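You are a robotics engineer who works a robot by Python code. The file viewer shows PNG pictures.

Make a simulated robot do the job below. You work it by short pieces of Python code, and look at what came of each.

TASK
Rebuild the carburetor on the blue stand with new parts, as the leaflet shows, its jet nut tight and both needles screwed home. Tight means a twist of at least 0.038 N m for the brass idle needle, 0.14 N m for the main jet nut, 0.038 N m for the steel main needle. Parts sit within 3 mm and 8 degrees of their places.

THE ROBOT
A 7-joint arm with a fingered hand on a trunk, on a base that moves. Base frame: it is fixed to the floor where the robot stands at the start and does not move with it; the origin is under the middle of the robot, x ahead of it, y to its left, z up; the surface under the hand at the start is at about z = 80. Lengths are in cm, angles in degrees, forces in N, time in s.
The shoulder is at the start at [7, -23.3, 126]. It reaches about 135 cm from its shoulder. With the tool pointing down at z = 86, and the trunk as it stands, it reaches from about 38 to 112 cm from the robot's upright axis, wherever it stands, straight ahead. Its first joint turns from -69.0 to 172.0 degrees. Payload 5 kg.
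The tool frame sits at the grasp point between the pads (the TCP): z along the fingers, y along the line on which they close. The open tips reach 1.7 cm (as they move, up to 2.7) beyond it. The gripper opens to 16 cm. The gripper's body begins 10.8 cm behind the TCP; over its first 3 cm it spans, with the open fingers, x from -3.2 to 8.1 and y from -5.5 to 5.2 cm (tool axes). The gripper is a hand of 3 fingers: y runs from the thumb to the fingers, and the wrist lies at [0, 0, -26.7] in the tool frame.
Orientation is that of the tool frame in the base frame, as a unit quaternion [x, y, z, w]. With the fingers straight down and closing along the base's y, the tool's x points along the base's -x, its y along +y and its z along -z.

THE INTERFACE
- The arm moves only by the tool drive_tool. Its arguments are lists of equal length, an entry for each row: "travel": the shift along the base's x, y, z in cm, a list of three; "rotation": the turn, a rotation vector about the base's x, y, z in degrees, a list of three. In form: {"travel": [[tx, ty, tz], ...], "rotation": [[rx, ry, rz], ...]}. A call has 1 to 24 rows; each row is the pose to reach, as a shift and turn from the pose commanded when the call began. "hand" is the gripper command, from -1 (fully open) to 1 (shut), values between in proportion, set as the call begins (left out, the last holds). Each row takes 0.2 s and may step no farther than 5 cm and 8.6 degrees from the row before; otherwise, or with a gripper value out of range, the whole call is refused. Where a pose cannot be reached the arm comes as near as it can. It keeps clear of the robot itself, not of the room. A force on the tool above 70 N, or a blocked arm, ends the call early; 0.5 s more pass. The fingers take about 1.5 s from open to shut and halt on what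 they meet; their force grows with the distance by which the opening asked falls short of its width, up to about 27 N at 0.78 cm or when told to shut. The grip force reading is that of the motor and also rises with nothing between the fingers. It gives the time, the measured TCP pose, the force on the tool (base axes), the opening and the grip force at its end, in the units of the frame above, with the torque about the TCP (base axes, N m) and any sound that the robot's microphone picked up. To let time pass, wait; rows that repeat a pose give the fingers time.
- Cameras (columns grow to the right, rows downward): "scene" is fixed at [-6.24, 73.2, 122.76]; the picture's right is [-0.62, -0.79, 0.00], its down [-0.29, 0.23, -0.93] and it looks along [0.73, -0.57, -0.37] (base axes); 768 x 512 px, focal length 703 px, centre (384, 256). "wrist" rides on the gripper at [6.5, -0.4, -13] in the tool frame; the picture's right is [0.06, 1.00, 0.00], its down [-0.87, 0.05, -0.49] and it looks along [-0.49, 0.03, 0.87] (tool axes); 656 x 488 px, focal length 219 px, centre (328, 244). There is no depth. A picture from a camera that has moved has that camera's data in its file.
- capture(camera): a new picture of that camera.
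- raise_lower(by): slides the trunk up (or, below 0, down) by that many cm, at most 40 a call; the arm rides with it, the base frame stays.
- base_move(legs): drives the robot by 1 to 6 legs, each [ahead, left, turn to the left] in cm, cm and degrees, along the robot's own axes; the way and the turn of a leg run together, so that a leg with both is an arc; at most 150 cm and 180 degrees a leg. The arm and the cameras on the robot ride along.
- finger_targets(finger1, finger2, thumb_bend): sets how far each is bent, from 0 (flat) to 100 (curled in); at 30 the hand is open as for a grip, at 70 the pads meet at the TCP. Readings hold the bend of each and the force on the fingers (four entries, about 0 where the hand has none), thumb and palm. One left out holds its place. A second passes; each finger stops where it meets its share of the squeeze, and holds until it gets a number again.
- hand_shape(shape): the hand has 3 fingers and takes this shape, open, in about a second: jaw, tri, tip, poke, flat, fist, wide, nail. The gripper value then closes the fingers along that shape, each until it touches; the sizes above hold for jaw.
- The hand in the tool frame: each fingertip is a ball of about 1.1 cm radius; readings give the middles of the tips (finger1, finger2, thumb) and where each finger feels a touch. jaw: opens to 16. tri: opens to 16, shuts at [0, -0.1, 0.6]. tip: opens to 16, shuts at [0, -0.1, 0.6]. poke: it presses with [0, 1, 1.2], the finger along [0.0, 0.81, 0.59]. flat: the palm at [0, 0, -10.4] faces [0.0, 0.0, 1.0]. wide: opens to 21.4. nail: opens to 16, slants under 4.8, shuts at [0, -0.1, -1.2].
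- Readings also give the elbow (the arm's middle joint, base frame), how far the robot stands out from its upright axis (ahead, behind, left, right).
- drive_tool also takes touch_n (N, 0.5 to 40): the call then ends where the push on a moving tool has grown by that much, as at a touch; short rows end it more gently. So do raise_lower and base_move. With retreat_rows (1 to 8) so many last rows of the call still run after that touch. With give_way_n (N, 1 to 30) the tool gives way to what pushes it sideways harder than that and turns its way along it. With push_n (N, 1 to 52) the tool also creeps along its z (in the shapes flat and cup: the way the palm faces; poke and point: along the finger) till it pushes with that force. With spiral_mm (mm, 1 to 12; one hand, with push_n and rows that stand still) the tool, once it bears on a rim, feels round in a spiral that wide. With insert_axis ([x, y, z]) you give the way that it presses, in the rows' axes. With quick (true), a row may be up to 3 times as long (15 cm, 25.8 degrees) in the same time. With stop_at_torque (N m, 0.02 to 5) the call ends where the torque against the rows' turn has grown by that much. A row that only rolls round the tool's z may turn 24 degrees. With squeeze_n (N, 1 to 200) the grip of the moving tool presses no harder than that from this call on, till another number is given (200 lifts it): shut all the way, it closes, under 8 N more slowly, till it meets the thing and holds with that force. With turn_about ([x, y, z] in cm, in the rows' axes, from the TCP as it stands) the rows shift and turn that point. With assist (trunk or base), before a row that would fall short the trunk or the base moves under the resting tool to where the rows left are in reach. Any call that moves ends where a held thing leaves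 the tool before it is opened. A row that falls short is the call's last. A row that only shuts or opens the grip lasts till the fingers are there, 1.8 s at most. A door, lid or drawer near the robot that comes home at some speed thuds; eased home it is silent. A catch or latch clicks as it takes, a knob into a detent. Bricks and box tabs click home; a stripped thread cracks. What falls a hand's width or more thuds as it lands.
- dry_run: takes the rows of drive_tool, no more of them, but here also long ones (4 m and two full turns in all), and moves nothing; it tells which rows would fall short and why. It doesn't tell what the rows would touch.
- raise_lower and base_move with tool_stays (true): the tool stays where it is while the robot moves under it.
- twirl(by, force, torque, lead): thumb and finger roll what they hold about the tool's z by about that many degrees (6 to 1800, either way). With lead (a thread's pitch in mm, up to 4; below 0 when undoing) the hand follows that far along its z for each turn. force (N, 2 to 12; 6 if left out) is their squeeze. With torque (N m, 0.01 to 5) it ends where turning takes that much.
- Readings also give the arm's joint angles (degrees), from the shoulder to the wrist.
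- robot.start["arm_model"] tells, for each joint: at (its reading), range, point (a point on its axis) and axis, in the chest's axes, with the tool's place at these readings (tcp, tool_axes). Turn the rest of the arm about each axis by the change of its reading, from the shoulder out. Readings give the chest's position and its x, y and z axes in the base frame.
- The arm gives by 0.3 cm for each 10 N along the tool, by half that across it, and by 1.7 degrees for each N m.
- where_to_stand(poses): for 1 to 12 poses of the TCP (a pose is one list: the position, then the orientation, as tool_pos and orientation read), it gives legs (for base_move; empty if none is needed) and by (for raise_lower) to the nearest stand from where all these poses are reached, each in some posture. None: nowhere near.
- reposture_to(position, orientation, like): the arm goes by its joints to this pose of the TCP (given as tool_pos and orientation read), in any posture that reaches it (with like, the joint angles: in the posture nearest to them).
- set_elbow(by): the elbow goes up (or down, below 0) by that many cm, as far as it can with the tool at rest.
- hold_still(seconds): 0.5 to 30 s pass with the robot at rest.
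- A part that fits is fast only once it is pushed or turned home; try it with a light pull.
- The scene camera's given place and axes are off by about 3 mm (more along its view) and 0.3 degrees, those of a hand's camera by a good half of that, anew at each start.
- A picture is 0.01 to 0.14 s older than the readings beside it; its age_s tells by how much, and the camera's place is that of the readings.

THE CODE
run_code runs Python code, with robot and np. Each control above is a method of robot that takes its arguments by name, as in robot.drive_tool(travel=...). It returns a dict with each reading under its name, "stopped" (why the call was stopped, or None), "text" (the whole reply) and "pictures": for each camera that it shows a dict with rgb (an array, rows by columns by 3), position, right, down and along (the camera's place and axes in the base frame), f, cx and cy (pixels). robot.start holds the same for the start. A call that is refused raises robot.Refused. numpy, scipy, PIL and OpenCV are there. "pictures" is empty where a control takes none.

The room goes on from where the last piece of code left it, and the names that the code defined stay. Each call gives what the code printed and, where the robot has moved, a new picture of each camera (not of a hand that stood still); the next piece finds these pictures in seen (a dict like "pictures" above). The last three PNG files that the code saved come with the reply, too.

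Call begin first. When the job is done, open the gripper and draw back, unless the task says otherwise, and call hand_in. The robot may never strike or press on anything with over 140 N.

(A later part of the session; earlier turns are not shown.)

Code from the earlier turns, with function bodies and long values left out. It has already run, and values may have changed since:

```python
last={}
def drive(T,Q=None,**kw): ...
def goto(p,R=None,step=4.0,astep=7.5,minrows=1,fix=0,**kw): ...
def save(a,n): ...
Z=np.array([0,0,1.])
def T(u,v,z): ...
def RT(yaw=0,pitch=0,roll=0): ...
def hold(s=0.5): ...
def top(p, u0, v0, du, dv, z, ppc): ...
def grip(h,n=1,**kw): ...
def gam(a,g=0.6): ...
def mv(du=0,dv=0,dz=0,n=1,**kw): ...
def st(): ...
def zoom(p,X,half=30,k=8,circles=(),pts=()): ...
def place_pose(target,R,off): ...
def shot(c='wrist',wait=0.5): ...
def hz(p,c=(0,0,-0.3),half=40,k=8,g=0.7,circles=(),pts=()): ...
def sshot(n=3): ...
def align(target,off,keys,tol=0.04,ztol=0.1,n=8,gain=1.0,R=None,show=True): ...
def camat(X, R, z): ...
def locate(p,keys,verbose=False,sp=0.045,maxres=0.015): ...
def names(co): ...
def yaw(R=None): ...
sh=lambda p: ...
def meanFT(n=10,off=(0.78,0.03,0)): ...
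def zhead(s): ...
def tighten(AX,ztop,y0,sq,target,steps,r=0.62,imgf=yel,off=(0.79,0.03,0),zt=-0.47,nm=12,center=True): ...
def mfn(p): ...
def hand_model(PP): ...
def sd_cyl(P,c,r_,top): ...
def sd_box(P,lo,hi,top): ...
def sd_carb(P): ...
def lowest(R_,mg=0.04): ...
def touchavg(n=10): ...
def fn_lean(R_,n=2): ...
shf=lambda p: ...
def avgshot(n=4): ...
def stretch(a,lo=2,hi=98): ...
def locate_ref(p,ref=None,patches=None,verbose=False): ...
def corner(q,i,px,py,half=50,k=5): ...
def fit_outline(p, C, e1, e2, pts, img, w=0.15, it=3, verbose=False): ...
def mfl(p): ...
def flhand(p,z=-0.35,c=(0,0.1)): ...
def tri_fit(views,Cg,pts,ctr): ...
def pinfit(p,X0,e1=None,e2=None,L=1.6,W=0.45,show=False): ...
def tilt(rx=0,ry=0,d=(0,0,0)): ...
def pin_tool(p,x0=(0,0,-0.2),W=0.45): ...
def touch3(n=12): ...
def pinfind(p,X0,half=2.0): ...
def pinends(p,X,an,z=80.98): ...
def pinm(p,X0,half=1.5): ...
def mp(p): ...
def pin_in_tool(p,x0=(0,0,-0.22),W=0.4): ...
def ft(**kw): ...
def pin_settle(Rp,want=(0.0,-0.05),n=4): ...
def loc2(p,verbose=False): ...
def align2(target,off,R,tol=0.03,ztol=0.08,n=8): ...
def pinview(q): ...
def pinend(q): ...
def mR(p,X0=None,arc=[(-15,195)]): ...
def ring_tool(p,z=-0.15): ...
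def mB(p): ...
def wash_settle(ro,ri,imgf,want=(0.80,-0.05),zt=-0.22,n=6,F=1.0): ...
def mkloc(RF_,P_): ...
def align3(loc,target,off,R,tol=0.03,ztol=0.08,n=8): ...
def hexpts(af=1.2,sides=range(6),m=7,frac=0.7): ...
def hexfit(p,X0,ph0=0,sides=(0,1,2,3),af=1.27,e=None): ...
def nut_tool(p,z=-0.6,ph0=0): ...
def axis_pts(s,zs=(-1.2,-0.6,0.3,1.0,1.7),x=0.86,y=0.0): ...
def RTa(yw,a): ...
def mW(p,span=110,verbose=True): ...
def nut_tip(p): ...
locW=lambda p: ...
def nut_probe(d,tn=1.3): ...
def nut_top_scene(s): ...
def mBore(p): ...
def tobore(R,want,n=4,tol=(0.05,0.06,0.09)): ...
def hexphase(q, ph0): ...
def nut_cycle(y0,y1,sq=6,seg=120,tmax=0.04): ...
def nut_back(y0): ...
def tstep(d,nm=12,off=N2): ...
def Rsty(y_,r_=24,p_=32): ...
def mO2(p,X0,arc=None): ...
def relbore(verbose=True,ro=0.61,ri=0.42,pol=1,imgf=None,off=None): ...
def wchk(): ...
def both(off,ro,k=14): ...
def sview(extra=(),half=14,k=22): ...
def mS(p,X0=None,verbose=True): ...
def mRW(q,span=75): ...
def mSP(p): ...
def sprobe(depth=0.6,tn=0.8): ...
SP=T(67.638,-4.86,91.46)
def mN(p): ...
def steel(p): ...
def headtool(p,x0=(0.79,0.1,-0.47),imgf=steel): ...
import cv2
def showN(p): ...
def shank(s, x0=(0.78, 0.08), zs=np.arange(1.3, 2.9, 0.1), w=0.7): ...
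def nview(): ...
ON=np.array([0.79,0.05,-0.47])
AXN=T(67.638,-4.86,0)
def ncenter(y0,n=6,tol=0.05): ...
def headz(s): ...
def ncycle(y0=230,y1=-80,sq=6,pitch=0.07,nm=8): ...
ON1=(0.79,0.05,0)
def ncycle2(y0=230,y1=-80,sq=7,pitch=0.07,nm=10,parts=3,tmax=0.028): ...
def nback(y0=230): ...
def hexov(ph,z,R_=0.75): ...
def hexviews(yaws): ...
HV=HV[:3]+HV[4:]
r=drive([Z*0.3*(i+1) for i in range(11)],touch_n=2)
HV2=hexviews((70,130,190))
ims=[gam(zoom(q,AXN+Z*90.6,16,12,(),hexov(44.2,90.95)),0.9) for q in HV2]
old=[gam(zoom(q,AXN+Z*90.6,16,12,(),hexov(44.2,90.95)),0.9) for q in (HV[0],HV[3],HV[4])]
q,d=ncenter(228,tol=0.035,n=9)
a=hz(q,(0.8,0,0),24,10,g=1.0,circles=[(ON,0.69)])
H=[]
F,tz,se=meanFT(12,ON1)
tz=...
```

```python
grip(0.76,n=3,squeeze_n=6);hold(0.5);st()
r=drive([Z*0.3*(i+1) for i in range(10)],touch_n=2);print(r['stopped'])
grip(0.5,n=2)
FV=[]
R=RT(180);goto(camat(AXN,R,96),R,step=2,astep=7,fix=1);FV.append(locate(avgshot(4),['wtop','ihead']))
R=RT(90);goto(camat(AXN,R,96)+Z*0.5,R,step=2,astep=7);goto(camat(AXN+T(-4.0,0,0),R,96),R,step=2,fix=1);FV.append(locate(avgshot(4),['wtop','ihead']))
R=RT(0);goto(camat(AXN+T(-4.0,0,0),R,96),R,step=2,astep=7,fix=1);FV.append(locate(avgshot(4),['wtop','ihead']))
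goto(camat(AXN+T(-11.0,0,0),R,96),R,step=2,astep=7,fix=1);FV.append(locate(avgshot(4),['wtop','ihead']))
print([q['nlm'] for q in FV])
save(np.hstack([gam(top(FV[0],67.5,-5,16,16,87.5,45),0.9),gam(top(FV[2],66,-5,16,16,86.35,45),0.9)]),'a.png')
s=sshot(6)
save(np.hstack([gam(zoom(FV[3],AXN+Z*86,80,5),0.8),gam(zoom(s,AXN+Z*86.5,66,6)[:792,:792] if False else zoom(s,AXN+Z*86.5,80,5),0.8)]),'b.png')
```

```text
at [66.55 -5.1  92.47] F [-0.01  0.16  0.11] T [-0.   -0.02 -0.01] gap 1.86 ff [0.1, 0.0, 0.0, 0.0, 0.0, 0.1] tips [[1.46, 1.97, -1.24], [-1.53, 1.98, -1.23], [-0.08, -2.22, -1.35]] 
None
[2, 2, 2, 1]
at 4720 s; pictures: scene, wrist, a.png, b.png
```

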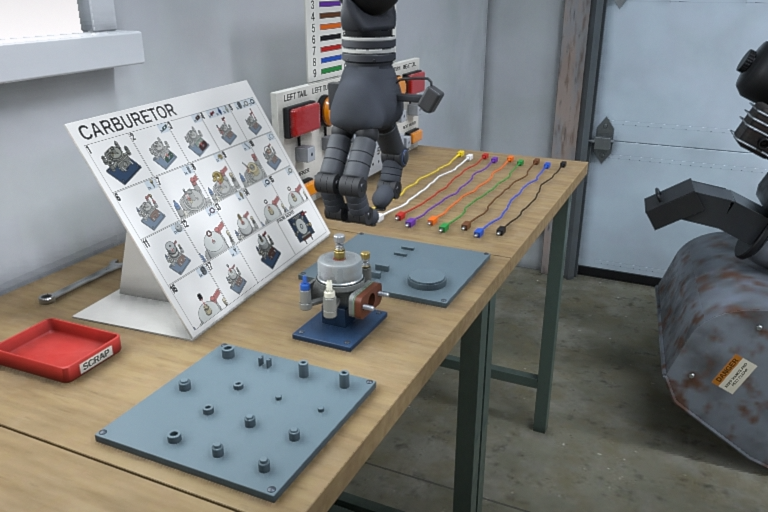

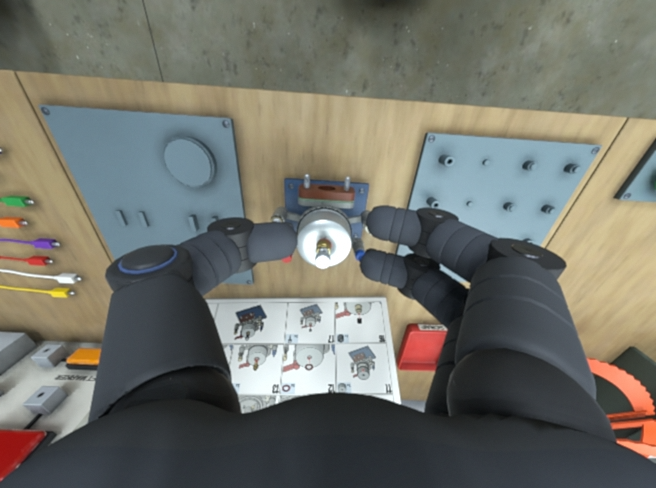

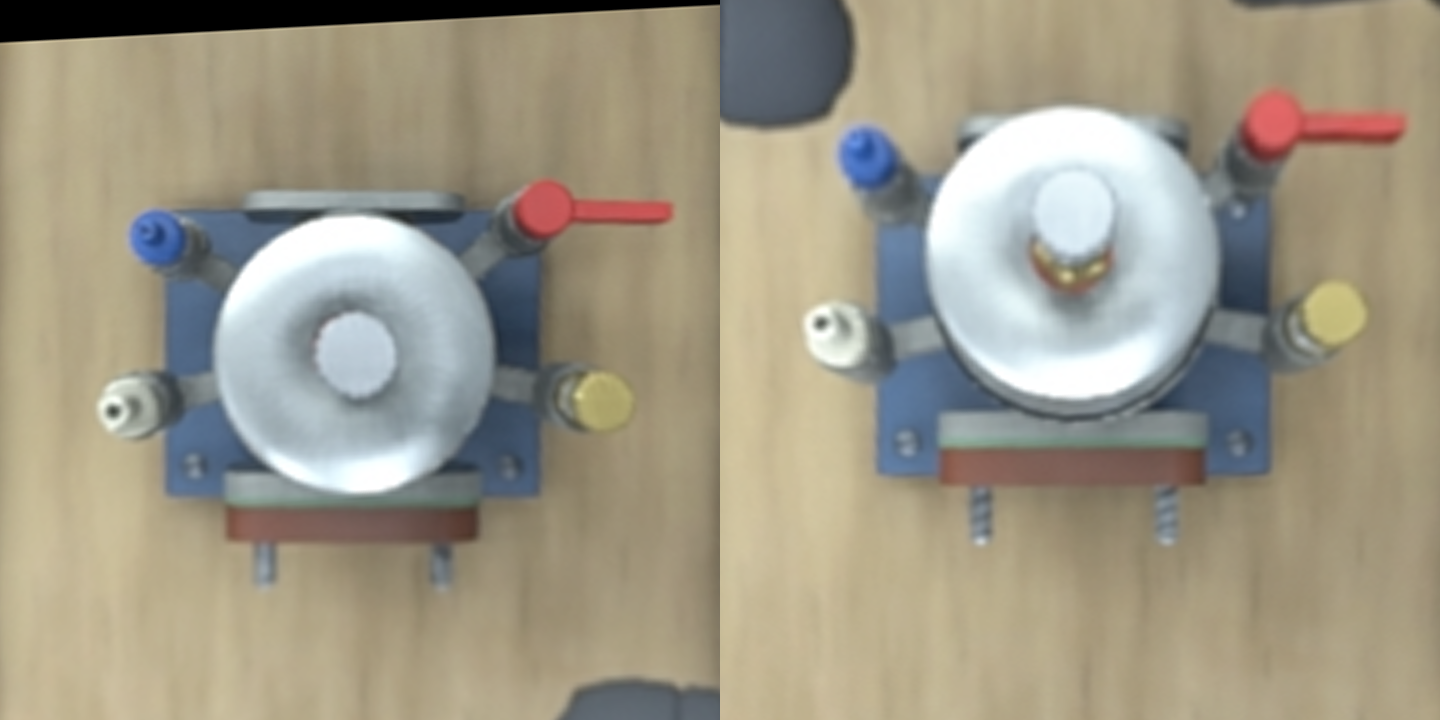

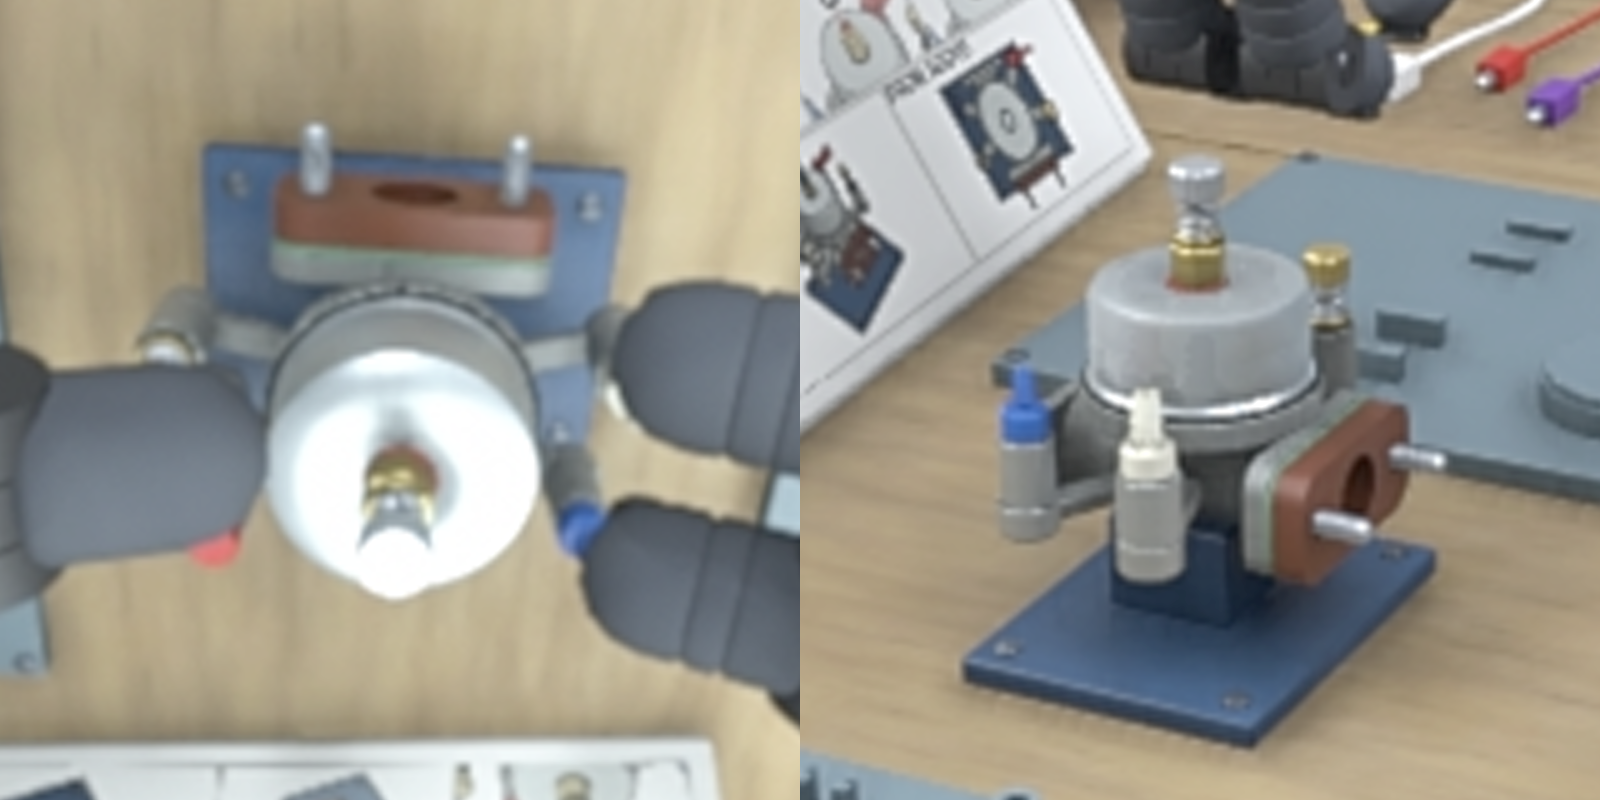

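```python
grip(0.66,n=2)
goto(place_pose(SP+Z*4.5,RT(0),(0,0,0)),RT(0),step=2)
HV3=hexviews((70,130,190))
ims=[gam(zoom(q,AXN+Z*90.6,16,12,(),hexov(44.2,90.95)),0.9) for q in HV3];ims.append(gam(zoom(sshot(6),AXN+Z*91.4,16,12),0.9))
old=[gam(zoom(q,AXN+Z*90.6,16,12,(),hexov(44.2,90.95)),0.9) for q in HV2];old.append(ims[3]*0)
save(np.vstack([np.hstack(old),np.hstack(ims)]),'a.png')
mv(0,0,5,n=3)
goto(T(76,-3,101),RT(180),step=3,astep=6);p=avgshot(3)
save(cv2.resize(p['rgb'][0:200,100:560],None,fx=3,fy=3,interpolation=cv2.INTER_CUBIC),'b.png')
```

```text
at 4738 s; pictures: scene, wrist, a.png, b.png
```

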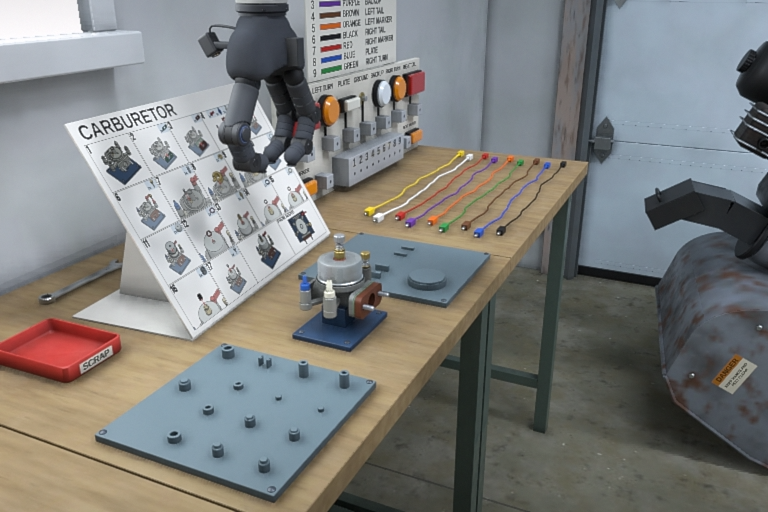

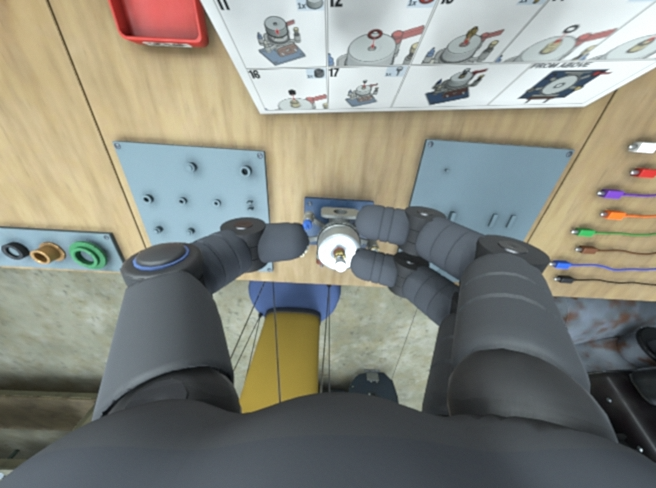

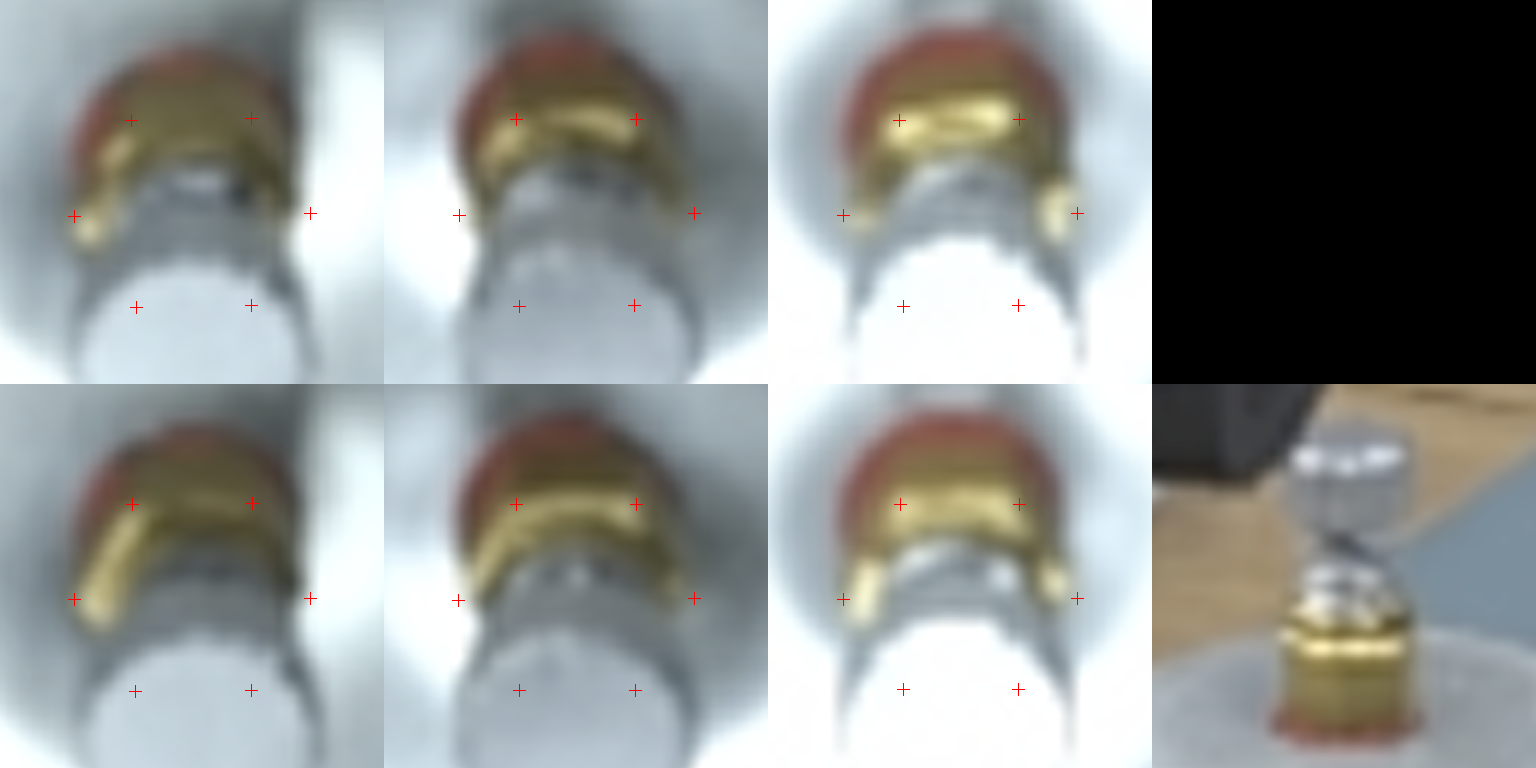

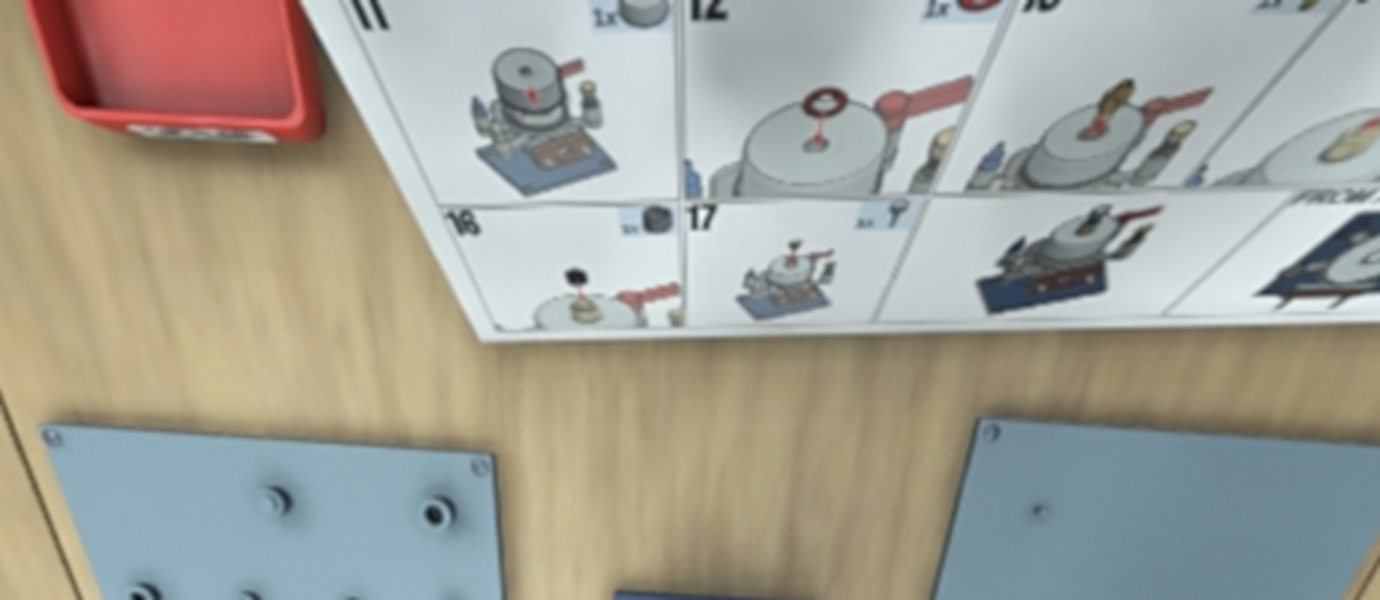

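```python
goto(T(72,-3,106),RT(180),step=3)
goto(T(56,-3,108),RT(180),step=3)
grip(-1,n=3,squeeze_n=200);hold(2.0);st()
s=sshot(6);save(gam(zoom(s,AXN+Z*86.5,70,6),0.85),'a.png')
```

```text
at [ 56.07  -2.93 107.98] F [-0.04 -0.09 -0.11] T [ 0.02 -0.01 -0.04] gap 15.98 ff [0.1, 0.0, 0.0, 0.1, 0.0, 0.0] tips [[1.53, 9.03, 0.78], [-1.4, 9.01, 0.61], [0.0, -9.13, 0.49]]
at 4745 s; pictures: scene, wrist, a.png
```

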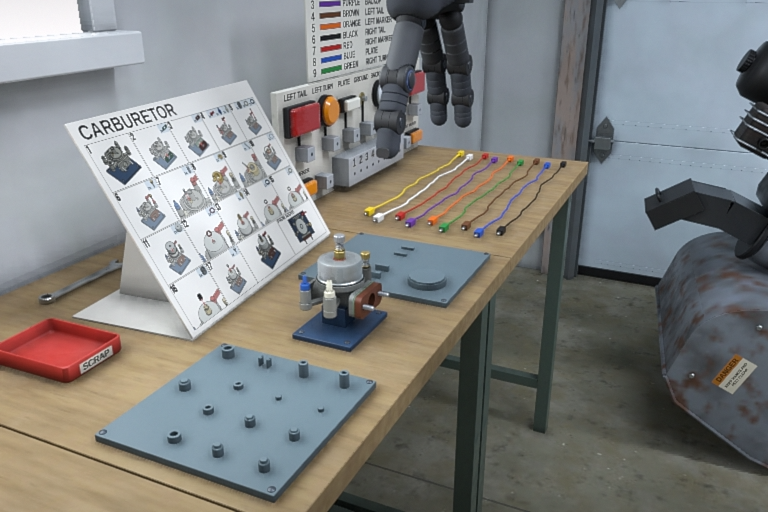

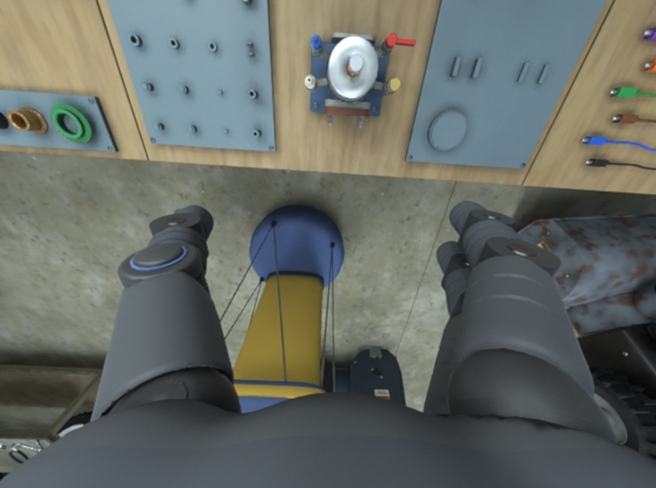

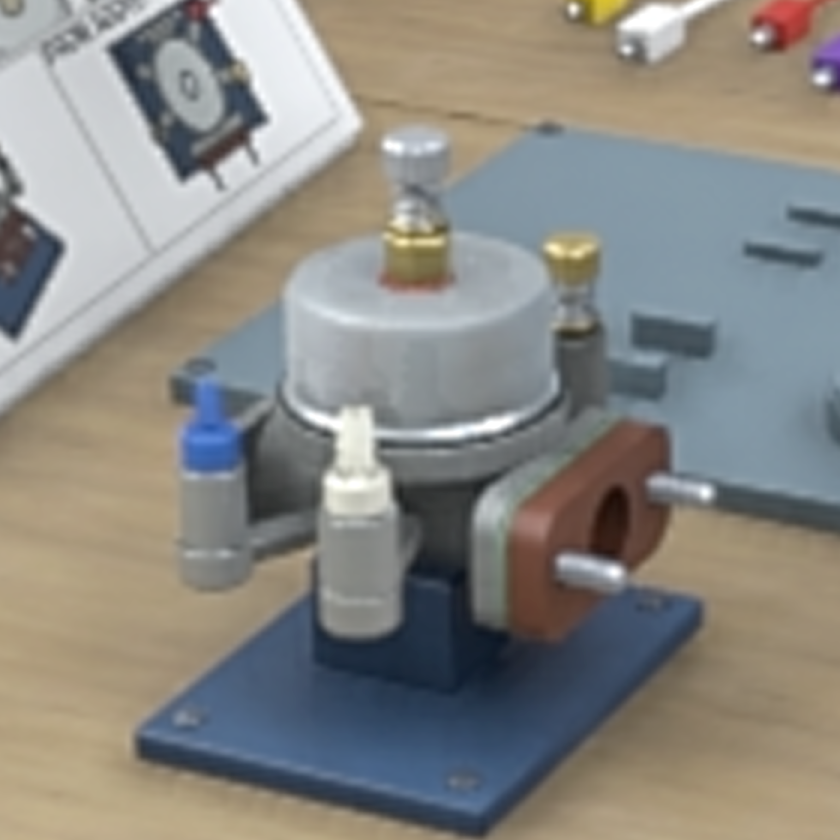

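Request:
hand_in()

```text
Handed in.
```

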